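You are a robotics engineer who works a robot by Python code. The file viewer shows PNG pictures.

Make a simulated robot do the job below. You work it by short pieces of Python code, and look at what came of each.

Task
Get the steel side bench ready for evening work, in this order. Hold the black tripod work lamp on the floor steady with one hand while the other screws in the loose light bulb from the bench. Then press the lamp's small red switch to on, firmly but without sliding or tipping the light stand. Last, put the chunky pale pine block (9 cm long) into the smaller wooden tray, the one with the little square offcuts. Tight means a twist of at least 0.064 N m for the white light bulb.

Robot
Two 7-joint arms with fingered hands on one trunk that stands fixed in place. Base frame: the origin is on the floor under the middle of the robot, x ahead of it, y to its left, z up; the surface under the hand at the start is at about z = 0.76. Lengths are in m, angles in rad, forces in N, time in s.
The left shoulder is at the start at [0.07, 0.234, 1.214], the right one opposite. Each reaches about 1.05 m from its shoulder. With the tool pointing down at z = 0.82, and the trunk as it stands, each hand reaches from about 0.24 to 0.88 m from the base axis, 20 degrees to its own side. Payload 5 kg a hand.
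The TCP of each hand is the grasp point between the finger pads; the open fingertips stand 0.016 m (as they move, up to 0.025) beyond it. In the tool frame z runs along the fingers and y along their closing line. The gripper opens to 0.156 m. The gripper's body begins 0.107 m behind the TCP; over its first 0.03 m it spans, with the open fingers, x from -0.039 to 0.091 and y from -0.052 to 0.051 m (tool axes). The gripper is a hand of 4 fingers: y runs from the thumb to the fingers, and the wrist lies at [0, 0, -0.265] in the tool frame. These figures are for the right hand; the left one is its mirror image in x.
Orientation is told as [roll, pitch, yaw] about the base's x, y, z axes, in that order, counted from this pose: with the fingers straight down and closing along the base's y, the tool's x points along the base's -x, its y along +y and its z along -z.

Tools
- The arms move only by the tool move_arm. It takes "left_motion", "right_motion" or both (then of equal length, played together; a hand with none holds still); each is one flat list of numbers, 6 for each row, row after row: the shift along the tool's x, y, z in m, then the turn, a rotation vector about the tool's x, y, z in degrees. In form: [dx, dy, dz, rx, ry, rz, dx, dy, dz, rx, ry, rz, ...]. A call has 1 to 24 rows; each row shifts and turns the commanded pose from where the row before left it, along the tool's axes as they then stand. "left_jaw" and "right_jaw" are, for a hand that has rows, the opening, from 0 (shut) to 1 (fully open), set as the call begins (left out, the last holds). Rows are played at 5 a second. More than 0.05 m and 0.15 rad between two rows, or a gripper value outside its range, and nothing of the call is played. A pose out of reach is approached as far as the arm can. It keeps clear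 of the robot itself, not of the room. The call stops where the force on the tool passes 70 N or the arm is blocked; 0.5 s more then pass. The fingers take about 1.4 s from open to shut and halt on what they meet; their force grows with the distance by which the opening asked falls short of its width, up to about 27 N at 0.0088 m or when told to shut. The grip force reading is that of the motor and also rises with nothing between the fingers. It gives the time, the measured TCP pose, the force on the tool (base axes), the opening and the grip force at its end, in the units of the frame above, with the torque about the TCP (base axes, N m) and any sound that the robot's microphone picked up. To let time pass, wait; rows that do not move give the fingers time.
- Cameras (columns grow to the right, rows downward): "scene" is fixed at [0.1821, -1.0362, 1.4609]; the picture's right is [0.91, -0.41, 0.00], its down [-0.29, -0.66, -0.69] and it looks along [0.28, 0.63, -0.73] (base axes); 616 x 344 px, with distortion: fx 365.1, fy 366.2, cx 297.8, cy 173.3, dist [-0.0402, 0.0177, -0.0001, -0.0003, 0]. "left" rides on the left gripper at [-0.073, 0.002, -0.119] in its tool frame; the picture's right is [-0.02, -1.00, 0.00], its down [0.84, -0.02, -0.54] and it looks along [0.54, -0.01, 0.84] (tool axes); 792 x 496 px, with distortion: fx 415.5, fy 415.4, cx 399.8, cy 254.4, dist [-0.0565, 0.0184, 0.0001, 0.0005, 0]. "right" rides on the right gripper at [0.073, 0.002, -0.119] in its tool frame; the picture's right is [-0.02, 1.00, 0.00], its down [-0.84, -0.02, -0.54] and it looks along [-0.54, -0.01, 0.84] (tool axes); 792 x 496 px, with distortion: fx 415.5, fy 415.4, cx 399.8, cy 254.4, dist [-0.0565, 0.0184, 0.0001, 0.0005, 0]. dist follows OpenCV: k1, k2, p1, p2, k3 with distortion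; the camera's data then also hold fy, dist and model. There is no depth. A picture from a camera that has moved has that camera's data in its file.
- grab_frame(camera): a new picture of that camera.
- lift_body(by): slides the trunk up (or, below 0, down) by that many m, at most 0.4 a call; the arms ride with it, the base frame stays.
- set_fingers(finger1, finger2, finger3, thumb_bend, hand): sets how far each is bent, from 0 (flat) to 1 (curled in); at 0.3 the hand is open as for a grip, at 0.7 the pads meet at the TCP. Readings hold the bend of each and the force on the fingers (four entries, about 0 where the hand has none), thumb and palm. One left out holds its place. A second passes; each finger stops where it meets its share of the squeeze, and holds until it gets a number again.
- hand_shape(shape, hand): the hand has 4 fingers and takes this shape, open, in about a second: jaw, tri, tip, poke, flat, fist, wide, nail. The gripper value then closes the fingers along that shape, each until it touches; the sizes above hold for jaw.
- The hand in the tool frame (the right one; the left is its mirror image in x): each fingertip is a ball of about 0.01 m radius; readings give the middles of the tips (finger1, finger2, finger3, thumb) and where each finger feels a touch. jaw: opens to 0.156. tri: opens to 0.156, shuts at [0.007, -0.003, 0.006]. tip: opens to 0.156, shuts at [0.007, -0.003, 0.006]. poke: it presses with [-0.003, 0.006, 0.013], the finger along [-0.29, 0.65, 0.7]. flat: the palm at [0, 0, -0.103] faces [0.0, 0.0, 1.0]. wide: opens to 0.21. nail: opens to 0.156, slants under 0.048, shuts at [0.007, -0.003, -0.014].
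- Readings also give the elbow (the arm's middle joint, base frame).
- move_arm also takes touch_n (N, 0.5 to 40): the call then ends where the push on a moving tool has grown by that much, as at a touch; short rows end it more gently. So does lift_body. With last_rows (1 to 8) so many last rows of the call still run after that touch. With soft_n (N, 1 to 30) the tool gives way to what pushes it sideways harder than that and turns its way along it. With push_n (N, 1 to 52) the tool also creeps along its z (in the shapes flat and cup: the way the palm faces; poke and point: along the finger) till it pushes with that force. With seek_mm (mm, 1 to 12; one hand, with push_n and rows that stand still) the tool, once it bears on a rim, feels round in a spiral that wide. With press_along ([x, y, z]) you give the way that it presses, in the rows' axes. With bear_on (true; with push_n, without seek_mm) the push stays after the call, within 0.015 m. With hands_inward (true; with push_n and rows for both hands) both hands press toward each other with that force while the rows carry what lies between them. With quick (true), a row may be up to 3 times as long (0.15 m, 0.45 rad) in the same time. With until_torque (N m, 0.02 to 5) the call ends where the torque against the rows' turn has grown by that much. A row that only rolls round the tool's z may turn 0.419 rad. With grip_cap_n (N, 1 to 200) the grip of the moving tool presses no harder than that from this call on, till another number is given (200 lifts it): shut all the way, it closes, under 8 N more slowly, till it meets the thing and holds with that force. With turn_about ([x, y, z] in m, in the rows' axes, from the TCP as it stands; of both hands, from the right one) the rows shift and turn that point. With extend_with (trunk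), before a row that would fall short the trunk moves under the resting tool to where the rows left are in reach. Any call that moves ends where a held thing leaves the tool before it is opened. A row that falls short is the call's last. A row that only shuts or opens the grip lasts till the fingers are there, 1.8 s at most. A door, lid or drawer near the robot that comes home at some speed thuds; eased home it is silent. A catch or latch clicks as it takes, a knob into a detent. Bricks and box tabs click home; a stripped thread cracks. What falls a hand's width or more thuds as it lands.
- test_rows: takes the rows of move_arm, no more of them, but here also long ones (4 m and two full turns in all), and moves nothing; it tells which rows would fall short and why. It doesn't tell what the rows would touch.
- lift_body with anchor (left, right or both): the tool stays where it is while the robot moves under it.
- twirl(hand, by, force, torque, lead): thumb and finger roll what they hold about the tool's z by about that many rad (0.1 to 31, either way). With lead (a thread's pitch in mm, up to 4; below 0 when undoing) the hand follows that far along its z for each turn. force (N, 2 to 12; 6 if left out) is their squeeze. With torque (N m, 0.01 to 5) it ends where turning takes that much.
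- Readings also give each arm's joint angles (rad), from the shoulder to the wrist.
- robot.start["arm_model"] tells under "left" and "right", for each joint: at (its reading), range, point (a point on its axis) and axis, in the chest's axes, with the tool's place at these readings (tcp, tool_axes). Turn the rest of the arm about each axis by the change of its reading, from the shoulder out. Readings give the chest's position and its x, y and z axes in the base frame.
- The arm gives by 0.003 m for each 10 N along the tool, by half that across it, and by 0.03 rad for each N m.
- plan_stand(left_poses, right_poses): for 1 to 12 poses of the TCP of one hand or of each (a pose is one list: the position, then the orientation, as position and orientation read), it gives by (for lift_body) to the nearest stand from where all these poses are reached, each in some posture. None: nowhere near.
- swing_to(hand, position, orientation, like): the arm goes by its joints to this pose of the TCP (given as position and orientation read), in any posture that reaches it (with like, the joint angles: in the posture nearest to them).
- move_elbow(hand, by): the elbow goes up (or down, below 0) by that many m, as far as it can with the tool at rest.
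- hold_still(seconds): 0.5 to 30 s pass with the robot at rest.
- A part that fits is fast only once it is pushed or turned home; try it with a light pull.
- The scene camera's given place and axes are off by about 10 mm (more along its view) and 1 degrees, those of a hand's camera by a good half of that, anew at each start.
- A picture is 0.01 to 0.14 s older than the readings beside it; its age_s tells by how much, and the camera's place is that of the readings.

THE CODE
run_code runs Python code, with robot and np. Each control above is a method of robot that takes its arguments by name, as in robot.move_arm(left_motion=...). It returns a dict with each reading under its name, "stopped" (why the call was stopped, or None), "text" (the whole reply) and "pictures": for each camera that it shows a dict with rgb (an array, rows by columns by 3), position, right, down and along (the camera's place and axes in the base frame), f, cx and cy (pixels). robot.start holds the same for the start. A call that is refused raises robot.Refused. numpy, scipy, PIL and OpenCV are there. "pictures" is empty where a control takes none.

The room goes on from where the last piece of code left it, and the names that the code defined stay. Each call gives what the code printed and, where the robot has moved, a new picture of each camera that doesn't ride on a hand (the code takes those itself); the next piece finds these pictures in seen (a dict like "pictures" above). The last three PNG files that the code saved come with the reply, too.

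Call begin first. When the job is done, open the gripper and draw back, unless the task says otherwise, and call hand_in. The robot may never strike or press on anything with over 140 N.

Request:
begin()

```text
The code runs in /workdir/runs/start0.
time_s: 0.0
left_position: [0.602, -0.0214, 1.0744]
left_orientation: [0.0, -0.001, -0.001]
left_ft_force: [-0.7, 0.3, 0.3]
left_moment: [-0.03, 0.04, 0.05]
left_grip_width: 0.1561
left_grasp_force: 0.1
left_shape: jaw
left_bend: [0.3, 0.3, 0.3, 0.3]
left_finger forces: [0.0, 0.0, 0.0, 0.0, 0.0, 0.0]
left_fingertips: [[-0.022, 0.0885, 0.0059], [0.0218, 0.0884, 0.0062], [0.0218, -0.0884, 0.0055], [-0.0214, -0.0872, 0.0065]]
left_joint angles: [1.611, 0.4, -1.342, 1.384, -1.58, 1.817, -0.583]
left_elbow: [0.4027, 0.3402, 1.2342]
right_position: [0.492, -0.5523, 1.033]
right_orientation: [0.002, 0.001, -0.001]
right_ft_force: [0.8, -0.6, 0.4]
right_moment: [0.04, 0.01, -0.02]
right_grip_width: 0.1559
right_grasp_force: 0.0
right_shape: jaw
right_bend: [0.3, 0.3, 0.3, 0.3]
right_finger forces: [0.0, 0.1, 0.1, 0.1, 0.0, 0.1]
right_fingertips: [[0.0216, 0.0865, 0.0059], [-0.0221, 0.0871, 0.0058], [-0.022, -0.0868, 0.0062], [0.0221, -0.0877, 0.006]]
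right_joint angles: [0.438, 1.796, -0.422, 1.642, -1.365, 1.583, 1.55]
right_elbow: [0.07, -0.579, 1.2854]
trunk travel left (down, up): [-0.6, 0.34]
chest position: [0.0004, -0.0013, 1.213]
chest axes: [[1.0, 0.0, -0.0002], [0.0, 1.0, 0.0002], [0.0002, -0.0002, 1.0]]
at 0 s; pictures: scene
```

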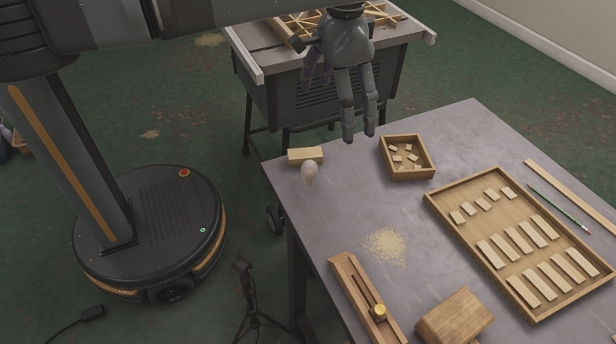

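```python
from PIL import Image
import cv2, json
def save(p,name,scale=1,crop=None):
    im=Image.fromarray(np.asarray(p['rgb']).astype(np.uint8))
    if crop: im=im.crop(crop)
    if scale!=1: im=im.resize((int(im.width*scale),int(im.height*scale)),Image.LANCZOS)
    im.save(name)
print(robot.start.keys())
S=robot.grab_frame(camera='scene')
print(S.keys()); 
s0=S['pictures']['scene']
print({k:v for k,v in s0.items() if k!='rgb'})
L=robot.grab_frame(camera='left')['pictures']['left']
R=robot.grab_frame(camera='right')['pictures']['right']
print({k:v for k,v in L.items() if k!='rgb'})
print({k:v for k,v in R.items() if k!='rgb'})
save(s0,'s.png',2.5);save(L,'l.png',1.5);save(R,'r.png',1.5)
print(robot.start['arm_model'])
```

```text
dict_keys(['stopped', 'text', 'time_s', 'left_position', 'left_orientation', 'left_ft_force', 'left_moment', 'left_grip_width', 'left_grasp_force', 'left_shape', 'left_bend', 'left_finger forces', 'left_fingertips', 'left_joint angles', 'left_elbow', 'right_position', 'right_orientation', 'right_ft_force', 'right_moment', 'right_grip_width', 'right_grasp_force', 'right_shape', 'right_bend', 'right_finger forces', 'right_fingertips', 'right_joint angles', 'right_elbow', 'trunk travel left (down, up)', 'chest position', 'chest axes', 'pictures', 'arm_model'])
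dict_keys(['stopped', 'text', 'taken', 'pictures'])
{'position': array([ 0.1821, -1.0362,  1.4609]), 'right': array([ 0.9141, -0.4055,  0.    ]), 'down': array([-0.2948, -0.6644, -0.6868]), 'along': array([ 0.2785,  0.6278, -0.7269]), 'f': 365.1, 'cx': 297.8, 'cy': 173.3, 'fy': 366.2, 'dist': array([-0.0402,  0.0177, -0.0001, -0.0003,  0.    ]), 'model': 'radial', 'age_s': 0.084}
{'position': array([ 0.6757, -0.0188,  1.1919]), 'right': array([ 2.330e-02, -9.997e-01,  4.000e-04]), 'down': array([-0.8383, -0.0193,  0.545 ]), 'along': array([-0.5448, -0.0131, -0.8385]), 'f': 415.5, 'cx': 399.8, 'cy': 254.4, 'fy': 415.4, 'dist': array([-0.0565,  0.0184,  0.0001,  0.0005,  0.    ]), 'model': 'radial', 'age_s': 0.03}
{'position': array([ 0.4202, -0.5512,  1.1514]), 'right': array([ 2.450e-02,  9.997e-01, -6.000e-04]), 'down': array([ 0.8386, -0.0201,  0.5443]), 'along': array([ 0.5442, -0.0139, -0.8388]), 'f': 415.5, 'cx': 399.8, 'cy': 254.4, 'fy': 415.4, 'dist': array([-0.0565,  0.0184,  0.0001,  0.0005,  0.    ]), 'model': 'radial', 'age_s': 0.028}
{'left': {'at': [1.61111, 0.39898, -1.34216, 1.38422, -1.58022, 1.81724, -0.58242], 'range': [[-1.15192, 2.96706], [-0.40143, 2.56563], [-2.56563, 2.56563], [0.03491, 2.51327], [-2.86234, 2.86234], [-2.00713, 2.00713], [-3.00197, 3.00197]], 'point': [[0.0698, 0.1573, 0.0001], [0.0698, 0.2339, 0.0], [0.1669, 0.2748, 0.004], [0.4055, 0.3409, 0.0211], [0.505, 0.2494, 0.0539], [0.6016, -0.0207, 0.1242], [0.6017, -0.0207, 0.0692]], 'axis': [[0.0, -1.0, 0.0002], [-0.0405, 0.0002, 0.9992], [-0.9207, -0.3884, -0.0372], [0.1274, -0.2091, -0.9695], [-0.5332, 0.8098, -0.2448], [0.8351, 0.5501, 0.0008], [-0.0011, 0.0003, 1.0]], 'slides': [False, False, False, False, False, False, False], 'tcp': [0.6019, -0.0207, -0.1404], 'tool_axes': [[-1.0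, -0.0001, -0.0011], [-0.0001, 1.0, -0.0003], [0.0011, -0.0003, -1.0]]}, 'right': {'at': [0.4386, 1.79682, -0.4215, 1.64253, -1.36502, 1.58266, 1.54915], 'range': [[-1.15192, 2.96706], [-0.40143, 2.56563], [-2.56563, 2.56563], [0.03491, 2.51327], [-2.86234, 2.86234], [-2.00713, 2.00713], [-3.00197, 3.00197]], 'point': [[0.0698, -0.1567, 0.0001], [0.0698, -0.2333, 0.0001], [0.0598, -0.3361, 0.0216], [0.0691, -0.5788, 0.0724], [0.2035, -0.6138, 0.0807], [0.4922, -0.5522, 0.0841], [0.4922, -0.5522, 0.0291]], 'axis': [[0.0, -1.0, 0.0002], [-0.9053, -0.0001, -0.4247], [-0.0952, -0.9745, 0.2031], [-0.0073, 0.2047, 0.9788], [0.9997, -0.0216, 0.0119], [0.0216, 0.9998, -0.0002], [0.0001, -0.0002, -1.0]], 'slides': [False, False, False, False, False, False, False], 'tcp': [0.4922, -0.5523, -0.1805], 'tool_axes': [[-1.0, 0.0, -0.0001], [0.0, 1.0, -0.0002], [0.0001, -0.0002, -1.0]]}}
at 0 s; pictures: s.png, l.png, r.png
```

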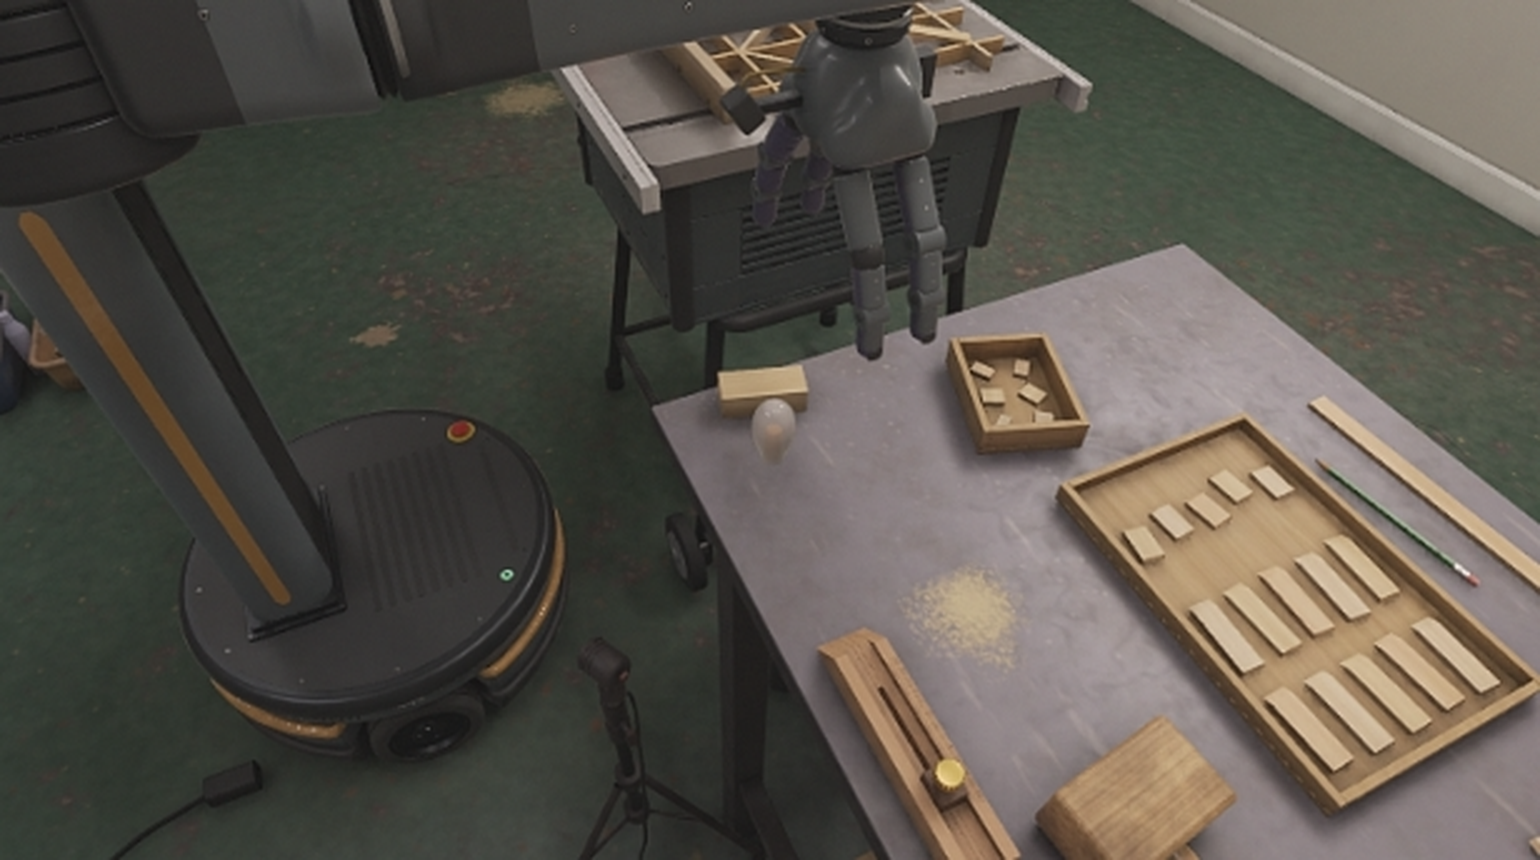

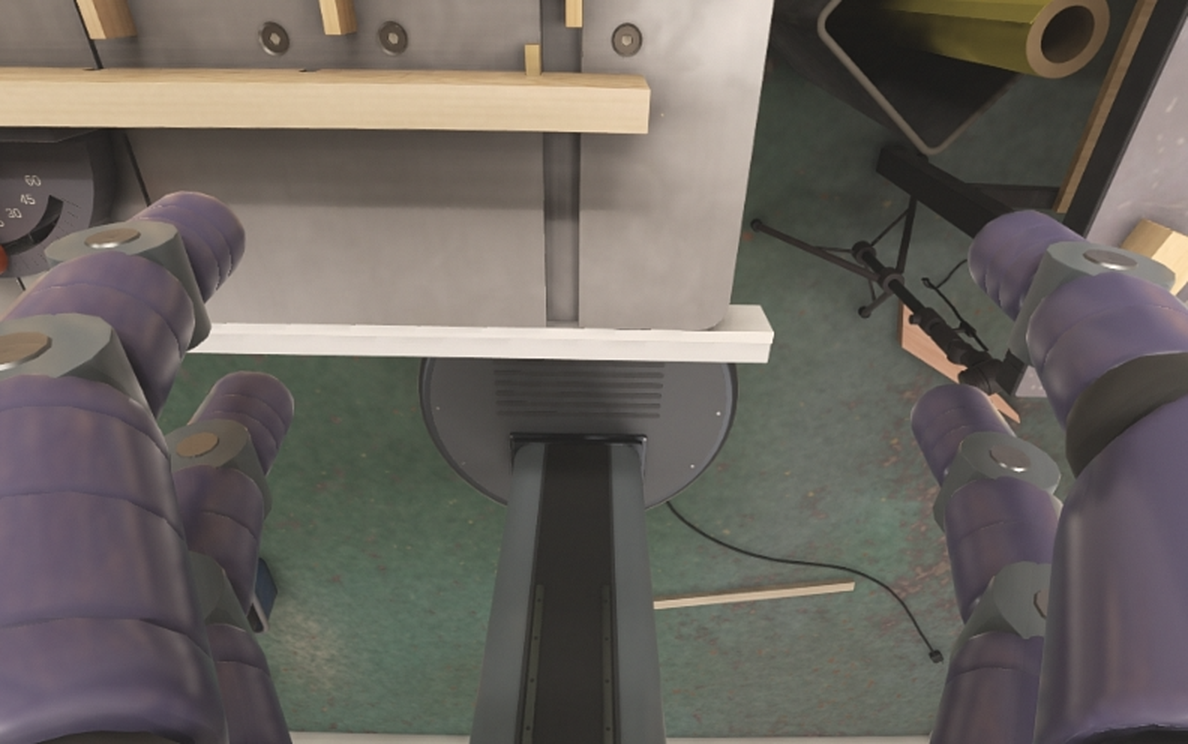

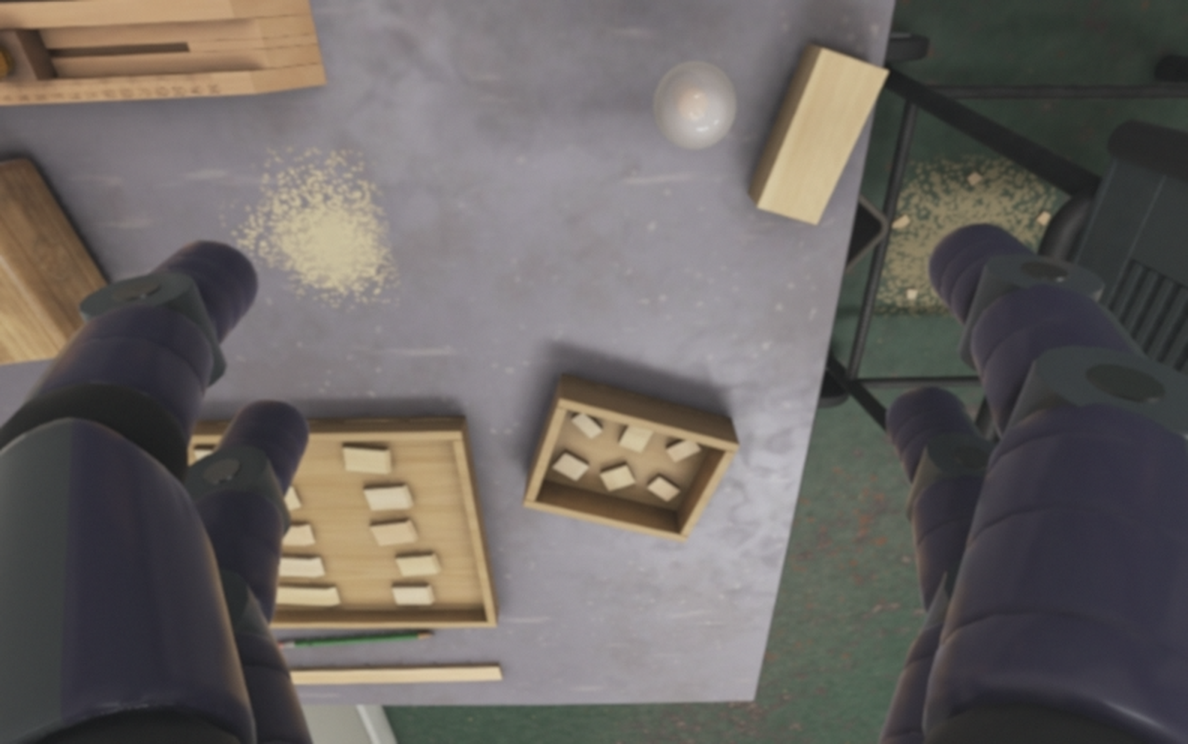

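```python
from scipy.spatial.transform import Rotation as Rot
def ray(p,u,v):
    K=np.array([[p['f'],0,p['cx']],[0,p['fy'],p['cy']],[0,0,1]])
    n=cv2.undistortPoints(np.array([[[u,v]]],float),K,np.asarray(p['dist'],float))[0,0]
    d=n[0]*np.array(p['right'])+n[1]*np.array(p['down'])+np.array(p['along'])
    return np.array(p['position']),d/np.linalg.norm(d)
def onz(p,u,v,z):
    o,d=ray(p,u,v); return o+d*(z-o[2])/d[2]
def tri(*obs):
    A=np.zeros((3,3));b=np.zeros(3);rs=[]
    for p,u,v in obs:
        o,d=ray(p,u,v);M=np.eye(3)-np.outer(d,d);A+=M;b+=M@o;rs.append((o,M))
    x=np.linalg.solve(A,b)
    return x,[round(float(np.linalg.norm(M@(x-o))),4) for o,M in rs]
def proj(p,X):
    X=np.array(X,float)-p['position']
    c=np.array([X@p['right'],X@p['down'],X@p['along']])
    K=np.array([[p['f'],0,p['cx']],[0,p['fy'],p['cy']],[0,0,1]])
    uv,_=cv2.projectPoints(c.reshape(1,3),np.zeros(3),np.zeros(3),K,np.asarray(p['dist'],float))
    return uv[0,0]
from PIL import ImageDraw
def zoom(p,name,box,scale=6,gamma=1.0,grid=10,marks=()):
    a=np.asarray(p['rgb']).astype(float)/255
    a=(a**gamma*255).astype(np.uint8)
    im=Image.fromarray(a).crop(box); im=im.resize((int(im.width*scale),int(im.height*scale)),Image.BICUBIC)
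    d=ImageDraw.Draw(im)
    if grid:
        for u in range((box[0]//grid+1)*grid,box[2],grid):
            x=(u+0.5-box[0])*scale; d.line([x,0,x,8],fill=(255,255,0)); d.text((x+2,8),str(u),fill=(255,255,0))
        for v in range((box[1]//grid+1)*grid,box[3],grid):
            y=(v+0.5-box[1])*scale; d.line([0,y,8,y],fill=(255,255,0)); d.text((10,y-4),str(v),fill=(255,255,0))
    for (u,v) in marks:
        x=(u+0.5-box[0])*scale;y=(v+0.5-box[1])*scale
        d.line([x-5,y,x+5,y],fill=(0,255,255));d.line([x,y-5,x,y+5],fill=(0,255,255))
    im.save(name)
np.set_printoptions(precision=4,suppress=True)
L0,R0=L,R
zoom(s0,'a.png',(190,230,320,344),8,0.6)
zoom(s0,'b.png',(270,130,350,200),12,1)
zoom(L0,'c.png',(480,100,720,300),5,0.6,20)
print(tri((s0,309,168),(R0,463,70)))
print(tri((s0,241,264),(L0,655,252)))
```

```text
(array([ 0.4577, -0.5061,  0.8495]), [0.0108, 0.0108])
(array([ 0.2577, -0.5065,  0.5438]), [0.0136, 0.0136])
at 0 s; pictures: a.png, b.png, c.png
```

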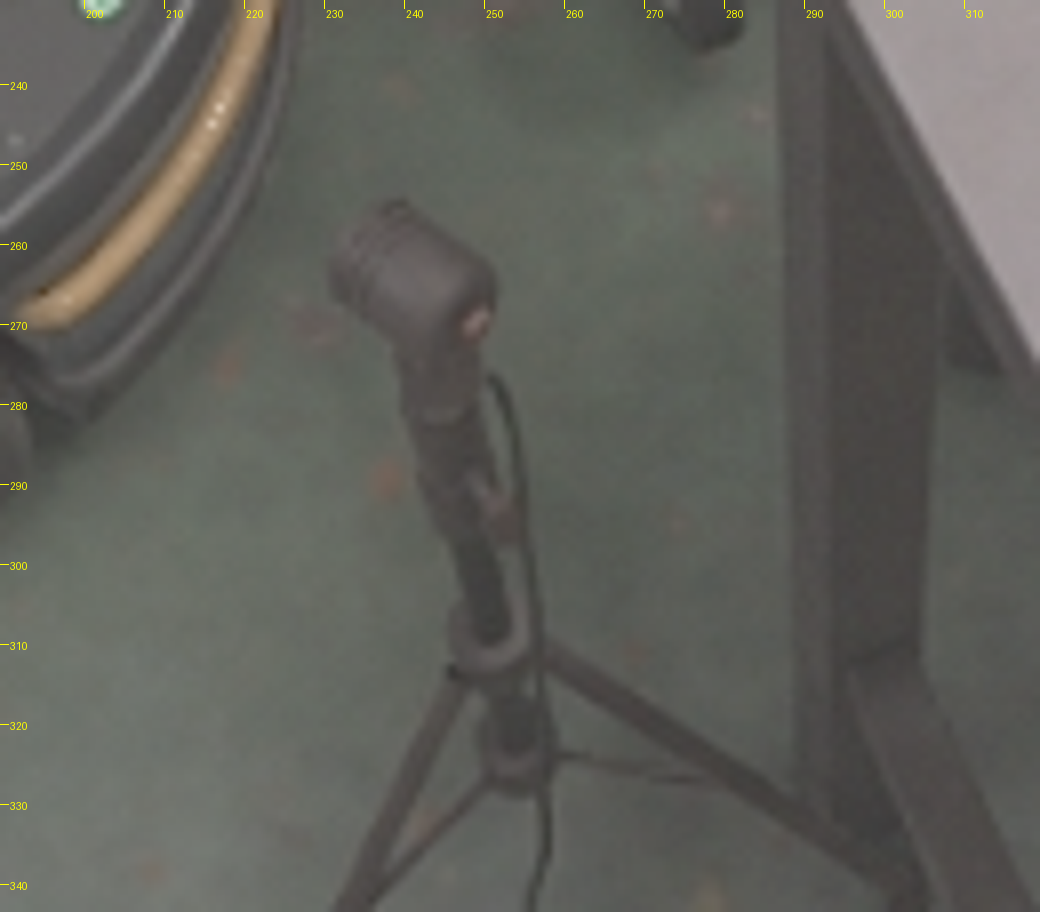

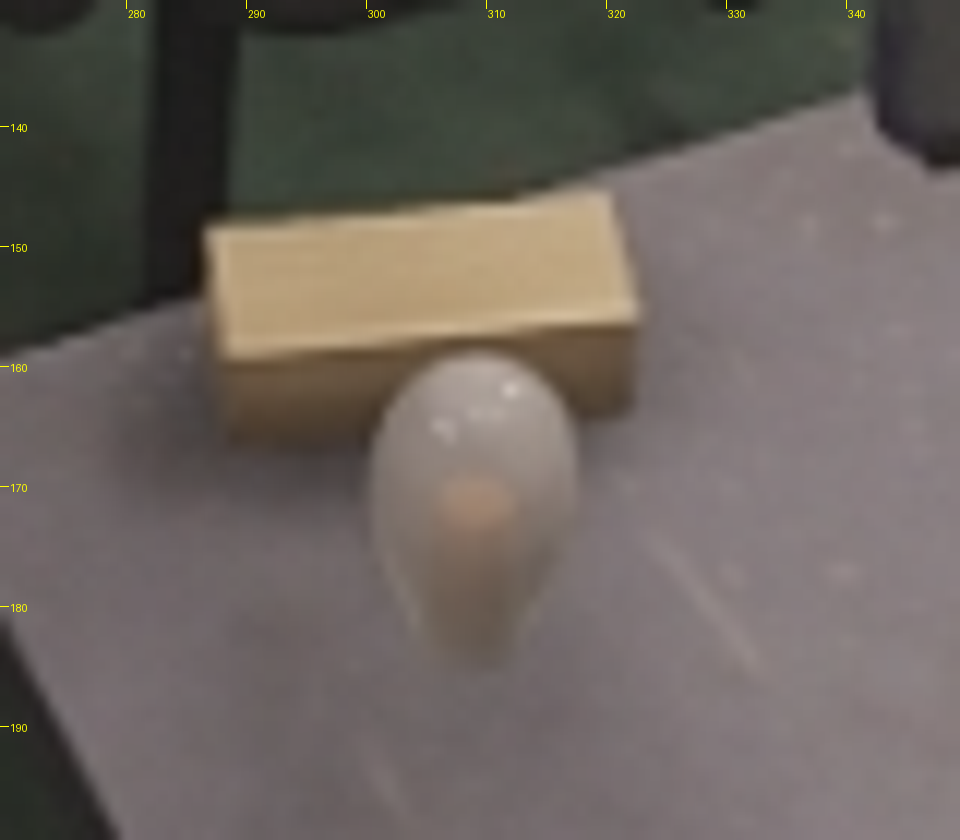

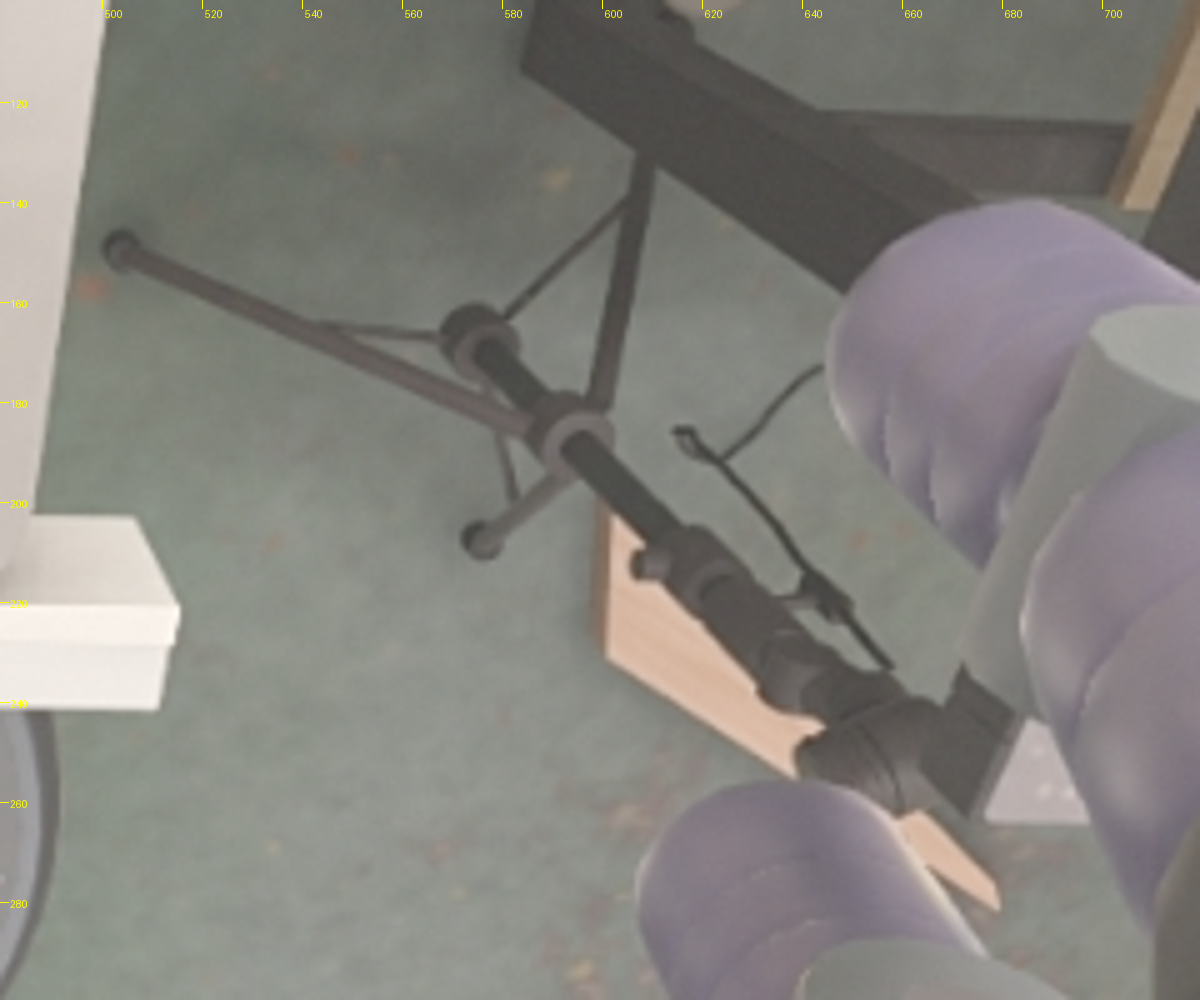

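```python
R0m=np.diag([-1.,1,-1])
def o2R(o): return Rot.from_euler('xyz',o).as_matrix()@R0m
def R2o(Rm): return Rot.from_matrix(Rm@R0m.T).as_euler('xyz')
st=dict(robot.start)
def upd(r):
    for k,v in r.items():
        if k not in('pictures',): st[k]=v
    return r
def pose(h): return np.array(st[h+'_position'],float),o2R(st[h+'_orientation'])
def rows_between(p0,Ra,p1,Rb,dl=0.04,da=0.13,n=None):
    rv=Rot.from_matrix(Ra.T@Rb).as_rotvec()
    if n is None: n=int(max(1,np.ceil(np.linalg.norm(p1-p0)/dl),np.ceil(np.linalg.norm(rv)/da)))
    rows=[];Rc=Ra.copy();dR=Rot.from_rotvec(rv/n).as_matrix()
    for i in range(n):
        rows.append(list(Rc.T@((p1-p0)/n))+list(np.degrees(rv/n)));Rc=Rc@dR
    return rows
def flat(rows): return [float(x) for r in rows for x in r]
def show(h,r=None):
    print(h,'t',st['time_s'],'p',np.array(st[h+'_position']),'o',np.array(st[h+'_orientation']),'F',st[h+'_ft_force'],'M',st[h+'_moment'],'w',st[h+'_grip_width'],'g',st[h+'_grasp_force'],'elb',st[h+'_elbow'],'stop',st['stopped'])
def goto(h,p1,Rb=None,dl=0.04,da=0.13,quiet=False,**kw):
    p0,Ra=pose(h)
    if Rb is None: Rb=Ra
    rows=rows_between(p0,Ra,np.array(p1,float),Rb,dl,da)
    for i in range(0,len(rows),24):
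        r=upd(robot.move_arm(**{h+'_motion':flat(rows[i:i+24])},**kw))
        if r['stopped']: print('STOP',r['stopped']);break
    if not quiet: show(h)
    return r
def test(h,p1,Rb=None):
    p0,Ra=pose(h)
    if Rb is None: Rb=Ra
    rows=rows_between(p0,Ra,np.array(p1,float),Rb,0.05,0.15)
    if len(rows)>24: rows=rows_between(p0,Ra,np.array(p1,float),Rb,n=24)
    r=robot.test_rows(**{h+'_motion':flat(rows)}); print(r['text']); return r
def grab(c): return robot.grab_frame(camera=c)['pictures'][c]
def Rzy(z,y):
    z=np.array(z,float);z/=np.linalg.norm(z);y=np.array(y,float);y-=z*(y@z);y/=np.linalg.norm(y)
    return np.column_stack([np.cross(y,z),y,z])
test('right',[0.28,-0.55,0.95],o2R([0,0.3,0]))
print(o2R([0,0.3,0]))
for uv in [(262,163),(474,98),(340,312)]: print(onz(s0,*uv,0.76))
print(onz(R0,503,466,0.76),onz(R0,595,0,0.76))
```

```text
every row is in reach
right fingertips at the last pose, as now bent (base frame): [[0.258, -0.464, 0.951], [0.3, -0.464, 0.938], [0.3, -0.638, 0.938], [0.258, -0.638, 0.951]]
[[-0.9553  0.     -0.2955]
 [ 0.      1.      0.    ]
 [ 0.2955  0.     -0.9553]]
[ 0.3774 -0.3564  0.76  ]
[ 1.1244 -0.3547  0.76  ]
[ 0.3753 -0.8041  0.76  ]
[ 1.112 -0.391  0.76 ] [ 0.4294 -0.3917  0.76  ]
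at 0 s; pictures: scene
```

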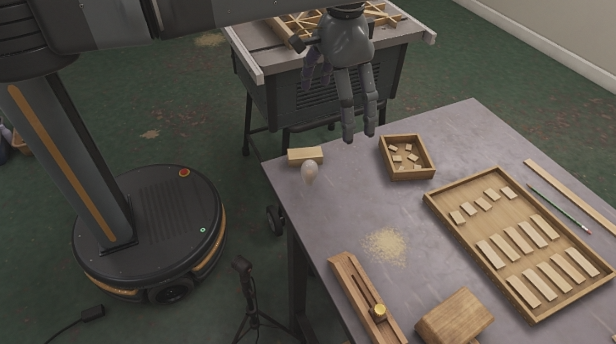

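```python
goto('right',[0.38,-0.50,1.0],o2R([0,0.0,0]))
R1=grab('right')
goto('right',[0.24,-0.50,0.90],o2R([0,0.35,0]))
R2=grab('right')
save(R1,'a.png',1.5);zoom(R2,'b.png',(0,0,792,496),1.6,0.7,50)
```

```text
right t 1.9 p [ 0.3788 -0.4994  1.0006] o [ 0.002  0.001 -0.001] F [-0.4, -0.4, 0.0] M [0.01, 0.01, 0.01] w 0.1559 g 0.0 elb [-0.0288, -0.5348, 1.3696] stop None
right t 4.1 p [ 0.2426 -0.5008  0.8991] o [-0.007  0.345 -0.003] F [0.4, -0.5, 0.1] M [-0.04, -0.05, 0.0] w 0.1559 g 0.0 elb [-0.0177, -0.5307, 1.3843] stop None
at 4 s; pictures: scene, a.png, b.png
```

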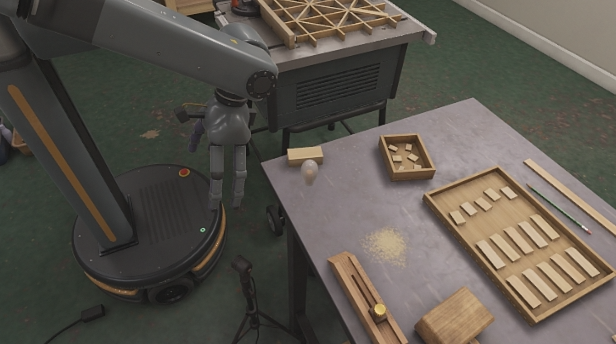

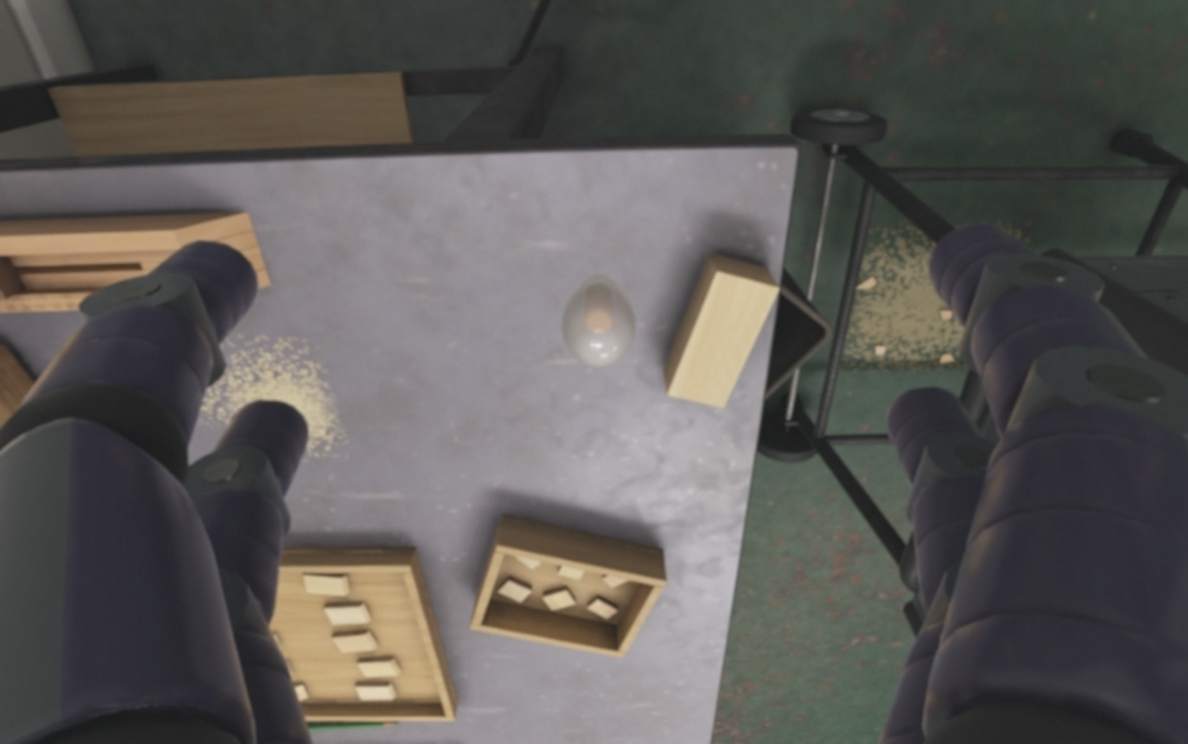

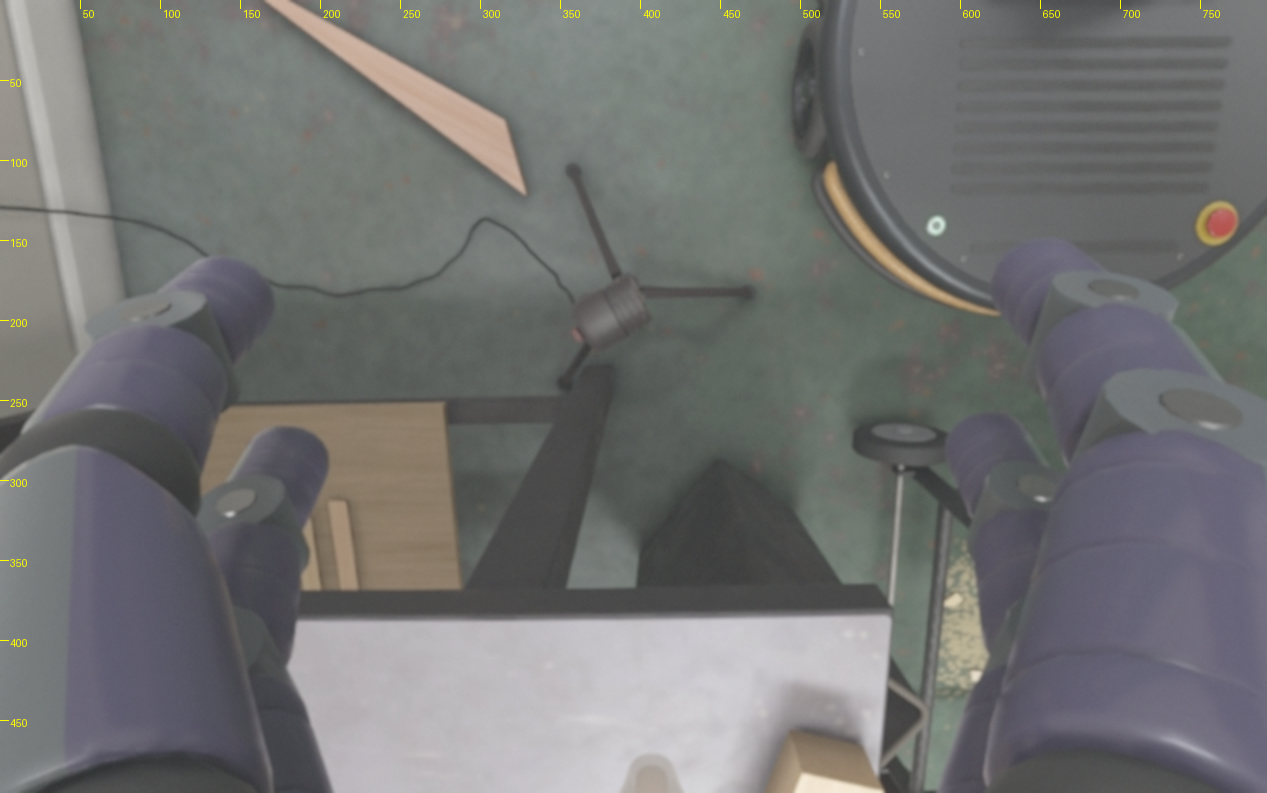

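```python
print('bench corner',tri((R1,531,98),(R2,557,384)), tri((R1,531,98),(R2,557,384),(s0,262,163),(L0,676,263)))
print('rail end',tri((s0,263,75),(L0,515,221)))
print('switch',tri((s0,249,269.5),(R2,360,209)))
print('foot',tri((L0,503,149),(R2,468,182)),tri((L0,576,207),(R2,358,106)))
for uv in [(468,182),(358,106),(353,239)]: print(onz(R2,*uv,0.01))
print('bulb',tri((R0,463,70),(R1,399,217)))
zoom(R2,'a.png',(340,155,430,245),10,0.6)
```

```text
bench corner (array([ 0.3905, -0.3856,  0.7446]), [0.001, 0.001]) (array([ 0.3826, -0.3837,  0.7636]), [0.0093, 0.0079, 0.0194, 0.0085])
rail end (array([ 0.4884, -0.1209,  0.8661]), [0.0136, 0.0136])
switch (array([ 0.2628, -0.55  ,  0.5914]), [0.0057, 0.0057])
foot (array([ 0.2753, -0.3418, -0.0218]), [0.0038, 0.0038]) (array([ 0.0869, -0.612 , -0.0226]), [0.0024, 0.0024])
[ 0.2762 -0.3491  0.01  ]
[ 0.0925 -0.6102  0.01  ]
[ 0.4121 -0.6366  0.01  ]
bulb (array([ 0.475 , -0.5039,  0.8033]), [0.0005, 0.0005])
at 4 s; pictures: a.png
```

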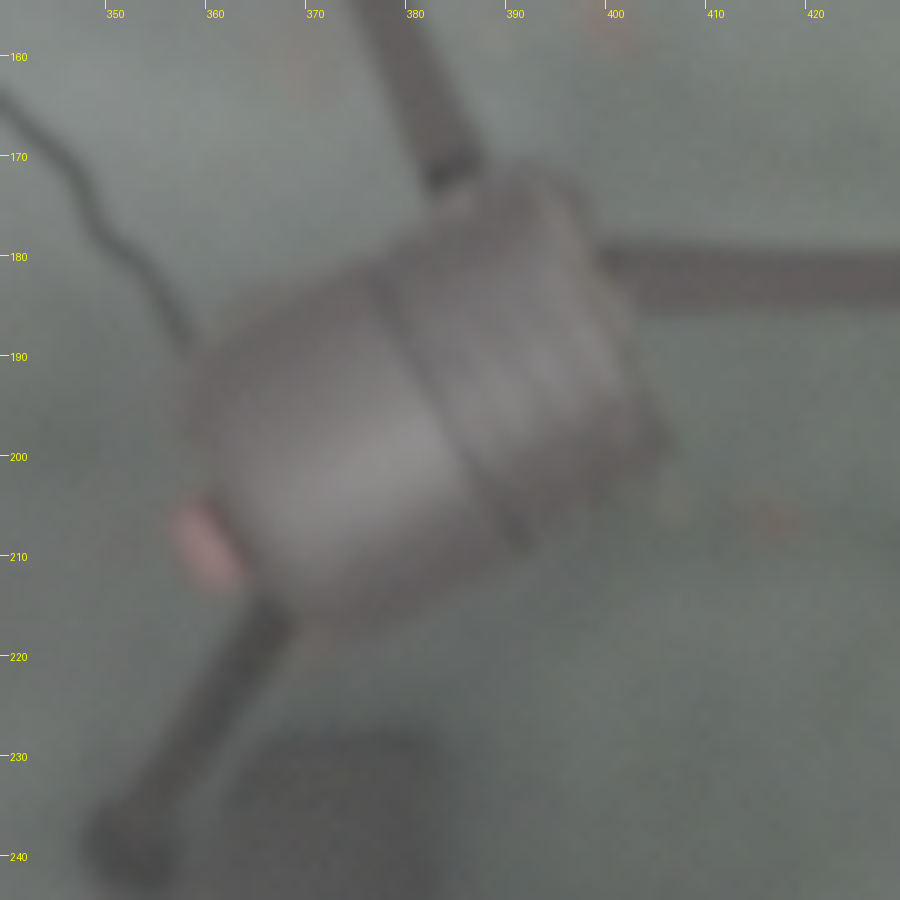

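```python
AM=robot.start['arm_model']
def fk(h,q,chest=None):
    m=AM[h]; chest=np.array(st['chest position'] if chest is None else chest,float)
    Rc=np.eye(3);t=np.zeros(3);pts=[];axs=[]
    for i in range(7):
        p=np.array(m['point'][i]);a=np.array(m['axis'][i]);a=a/np.linalg.norm(a)
        pts.append(Rc@p+t+chest);axs.append(Rc@a)
        Ri=Rot.from_rotvec(a*(q[i]-m['at'][i])).as_matrix()
        t=Rc@(p-Ri@p)+t;Rc=Rc@Ri
    return Rc@np.array(m['tcp'])+t+chest,Rc@np.array(m['tool_axes']).T,np.array(pts),np.array(axs)
from scipy.optimize import least_squares
def ik(h,p,Rm,q0,chest=None,w=0.002):
    rg=np.array(AM[h]['range']);lo=rg[:,0]+0.02;hi=rg[:,1]-0.02
    q0=np.clip(q0,lo+1e-4,hi-1e-4)
    def f(q):
        a,b,_,_=fk(h,q,chest)
        return np.r_[a-p,0.3*Rot.from_matrix(b@Rm.T).as_rotvec(),w*(q-q0)]
    s=least_squares(f,q0,bounds=(lo,hi),max_nfev=60)
    return s.x,np.linalg.norm(s.fun[:6])
for h in('left','right'):
    a,b,pts,_=fk(h,st[h+'_joint angles']);print(a,st[h+'_position'],R2o(b),st[h+'_orientation']);print(pts,st[h+'_elbow'])
ax=np.array([-0.45,0.89,0]);
Rv=Rzy(np.array([0,0,-1.]),[0.89,0.45,0]); print(R2o(Rv),Rv)
Rv=Rzy(np.array([0,0,-1.]),[0.89,0.45,0])
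test('right',[0.18,-0.40,0.72],Rv)
```

```text
[ 0.6024 -0.0225  1.073 ] [0.6023, -0.0217, 1.0741] [-0.0002 -0.0018 -0.0011] [0.0, -0.001, -0.001]
[[ 0.0703  0.156   1.2135]
 [ 0.0703  0.2326  1.2134]
 [ 0.1674  0.2734  1.2174]
 [ 0.4061  0.3393  1.2345]
 [ 0.5055  0.2477  1.2673]
 [ 0.6019 -0.0225  1.3376]
 [ 0.6021 -0.0225  1.2826]] [0.4061, 0.3416, 1.2363]
[ 0.2436 -0.5024  0.8983] [0.2426, -0.5008, 0.8991] [-0.007   0.3472 -0.001 ] [-0.007, 0.345, -0.003]
[[ 0.0703 -0.158   1.2135]
 [ 0.0703 -0.2346  1.2135]
 [ 0.0366 -0.3183  1.2682]
 [-0.0168 -0.5311  1.3841]
 [ 0.0985 -0.5644  1.3138]
 [ 0.3337 -0.5006  1.1471]
 [ 0.315  -0.501   1.0954]] [-0.0177, -0.5307, 1.3843]
[ 0.      0.     -1.1027] [[-0.4512  0.8924  0.    ]
 [ 0.8924  0.4512  0.    ]
 [ 0.      0.     -1.    ]]
every row is in reach
right fingertips at the last pose, as now bent (base frame): [[0.246, -0.341, 0.715], [0.266, -0.381, 0.715], [0.111, -0.46, 0.715], [0.091, -0.42, 0.715]]
at 4 s; pictures: scene
```

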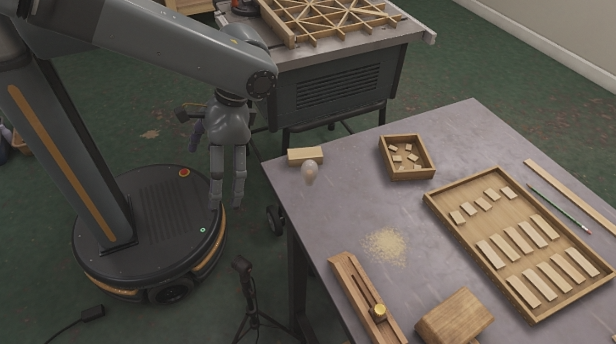

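```python
goto('right',[0.20,-0.43,0.74],Rv)
R3=grab('right'); print(st['right_joint angles'])
zoom(R3,'a.png',(0,0,792,496),1.6,0.6,50)
u,v=proj(R3,[0.255,-0.53,0.58]);print(u,v)
zoom(R3,'b.png',(int(u)-70,int(v)-70,int(u)+70,int(v)+70),7,0.55)
```

```text
right t 6.7 p [ 0.2008 -0.4297  0.7411] o [ 0.     0.003 -1.099] F [0.2, 0.4, 0.0] M [-0.03, -0.01, 0.01] w 0.1559 g 0.0 elb [-0.0192, -0.5487, 1.3475] stop None
[0.597, 2.138, -1.545, 2.34, -1.831, 0.646, 3.011]
404.884513926673 260.5110376120989
at 7 s; pictures: scene, a.png, b.png
```

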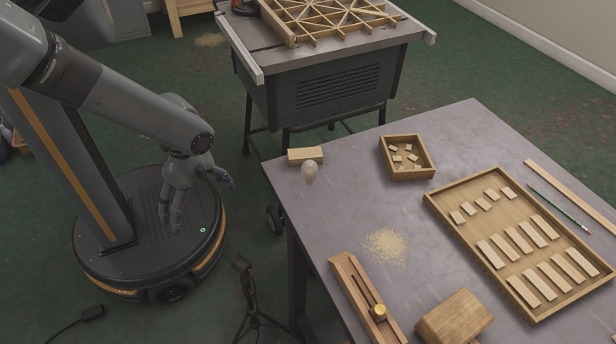

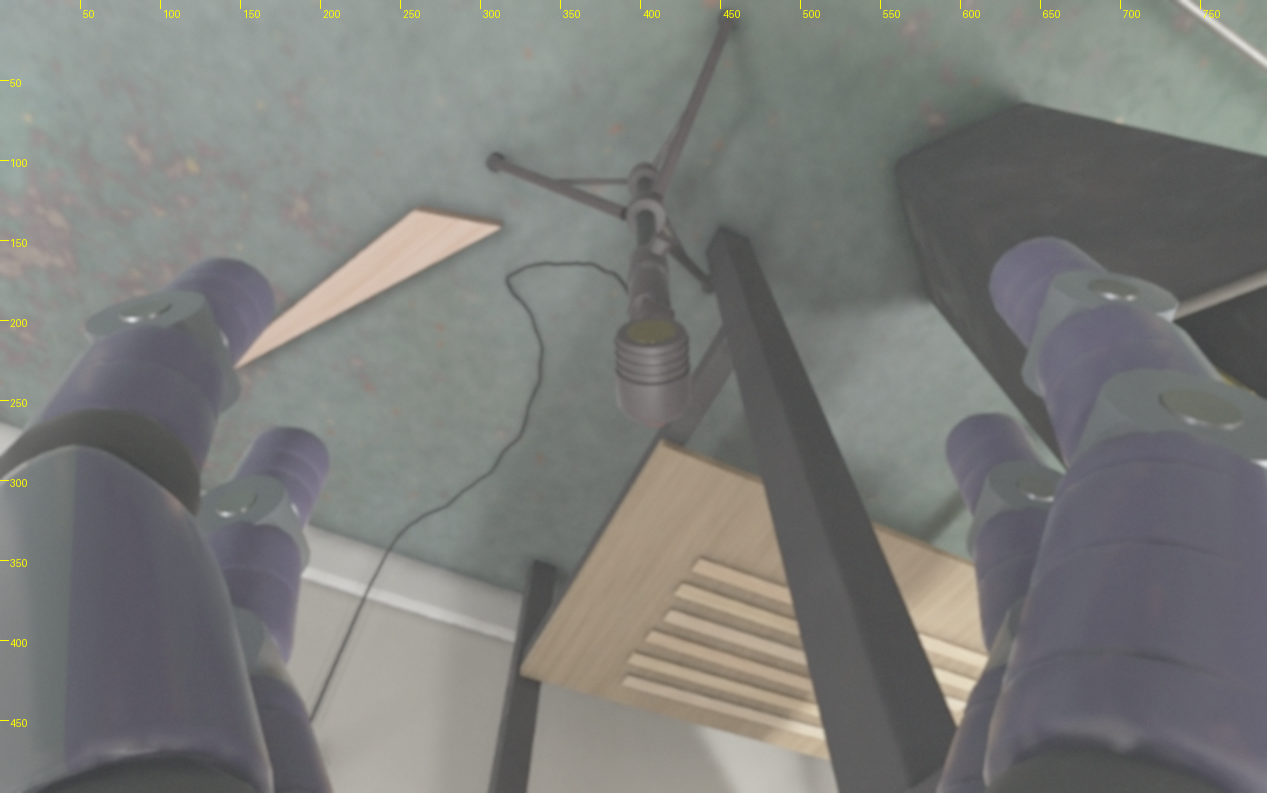

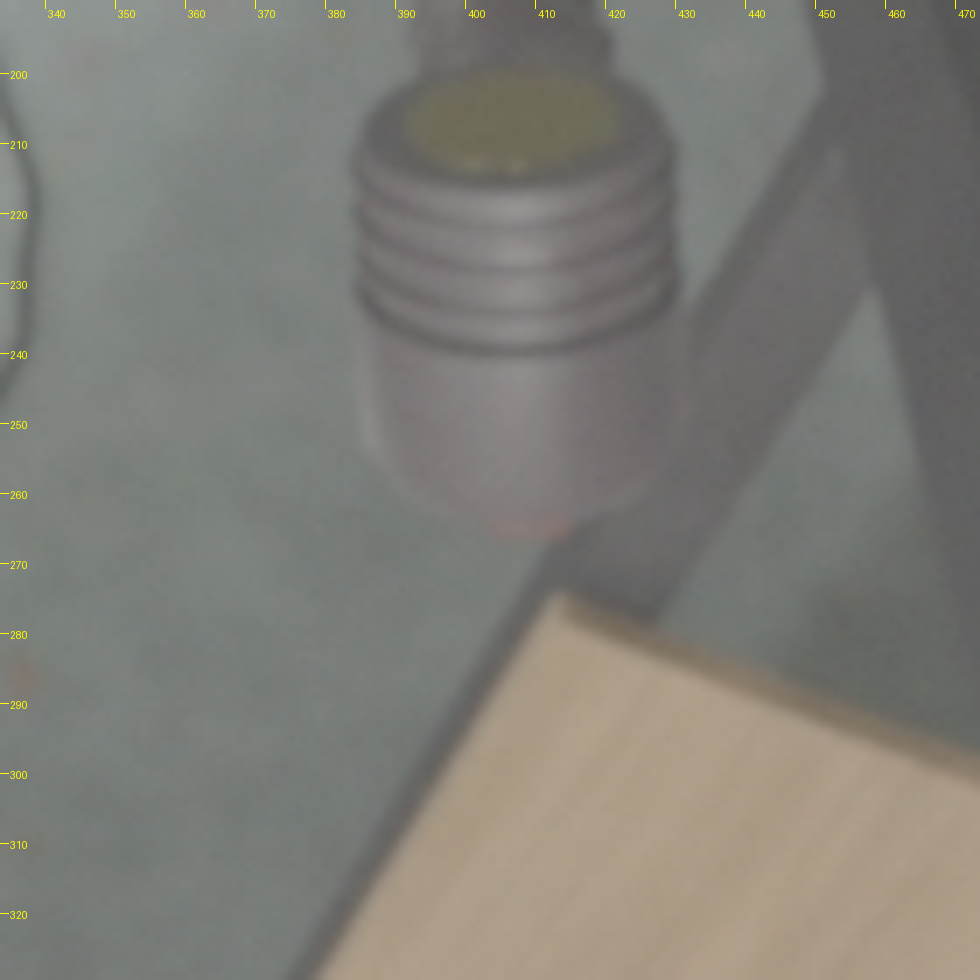

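```python
m,e=tri((R3,406.5,206.5),(R2,401,185));print('mouth',m,e)
print('switch',tri((R3,409,264),(R2,360,209)))
print('hub low',tri((R3,403,112),(L0,576,167)))
print('hub up',tri((R3,403,134),(L0,594,187)))
print('foot',tri((R3,310,101),(R2,358,106)),tri((R3,455,12),(R2,468,182)))
print(onz(R2,401,185,m[2]),onz(R2,363,204,m[2]),onz(R2,394,171.5,m[2]),onz(R2,406.5,200,m[2]))
d=np.linalg.norm(m-R3['position']);print(d,31/415*d,46/415*d)
zoom(R3,'b.png',(350,80,470,230),7,0.55)
```

```text
mouth [ 0.2466 -0.5063  0.5331] [0.001, 0.001]
switch (array([ 0.2738, -0.5562,  0.5384]), [0.0011, 0.0011])
hub low (array([ 0.2589, -0.5337,  0.0738]), [0.0021, 0.0021])
hub up (array([ 0.2578, -0.5332,  0.2104]), [0.0034, 0.0034])
foot (array([ 0.0914, -0.6108,  0.0044]), [0.0004, 0.0004]) (array([ 0.2752, -0.3492,  0.0064]), [0.0013, 0.0013])
[ 0.2476 -0.506   0.5331] [ 0.2694 -0.5525  0.5331] [ 0.2314 -0.5139  0.5331] [ 0.2657 -0.4997  0.5331]
0.3628842164719734 0.027107013760557047 0.04022331074147174
at 7 s; pictures: b.png
```

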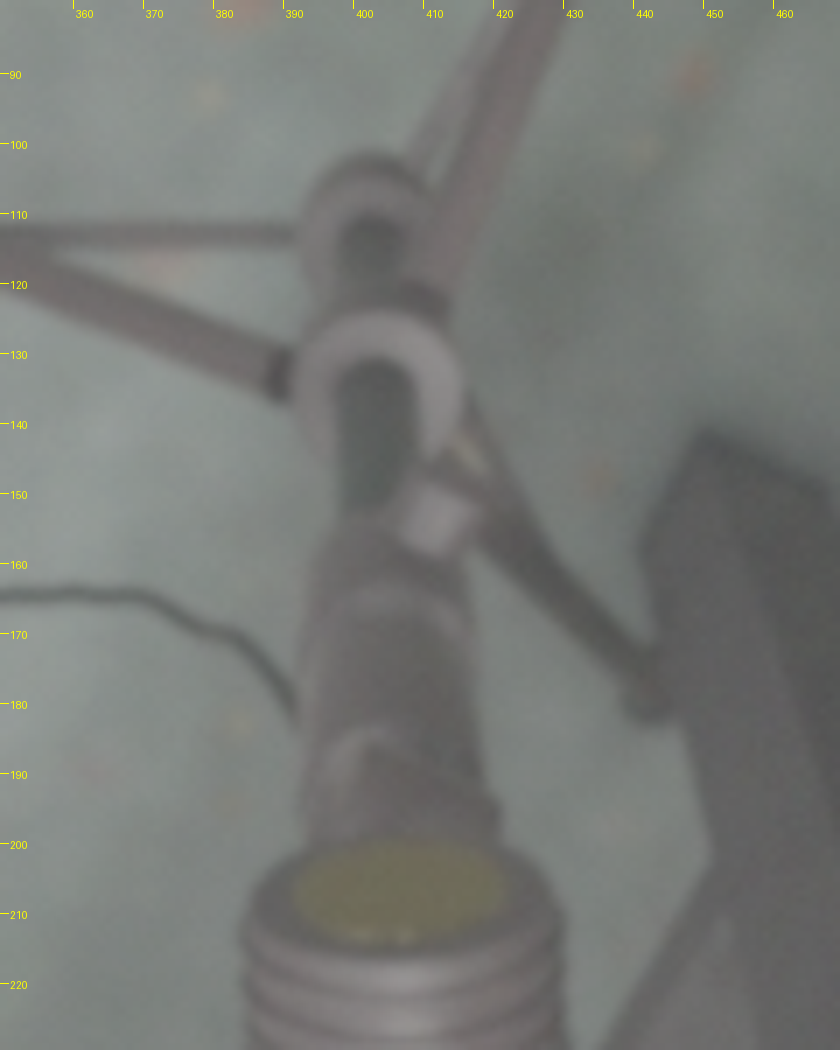

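```python
goto('right',[0.22,-0.55,0.76],o2R([0,0,0.2]))
R4=grab('right')
goto('right',[0.22,-0.67,0.74],o2R([0,0,1.57]))
R5=grab('right');print(st['right_joint angles'])
Rb=Rzy([0,0.5,-0.866],[-1,0,0])
test('right',[0.24,-0.66,0.60],Rb)
zoom(R5,'a.png',(0,0,792,496),1.6,0.6,50)
zoom(R4,'b.png',(0,0,792,496),1.6,0.6,50)
```

```text
right t 9.1 p [ 0.2178 -0.552   0.7587] o [0.007 0.003 0.198] F [-0.7, 0.3, 0.2] M [0.01, -0.03, -0.01] w 0.1559 g 0.0 elb [-0.0376, -0.5347, 1.363] stop None
right t 11.8 p [ 0.2194 -0.6681  0.7404] o [-0.004  0.001  1.573] F [0.2, -0.1, -0.6] M [0.0, -0.02, 0.0] w 0.1559 g 0.1 elb [-0.0513, -0.5537, 1.3135] stop None
[0.848, 2.117, -1.751, 1.758, -1.25, 0.73, -0.541]
every row is in reach
right fingertips at the last pose, as now bent (base frame): [[0.153, -0.677, 0.585], [0.153, -0.639, 0.607], [0.327, -0.64, 0.606], [0.327, -0.678, 0.585]]
at 12 s; pictures: scene, a.png, b.png
```

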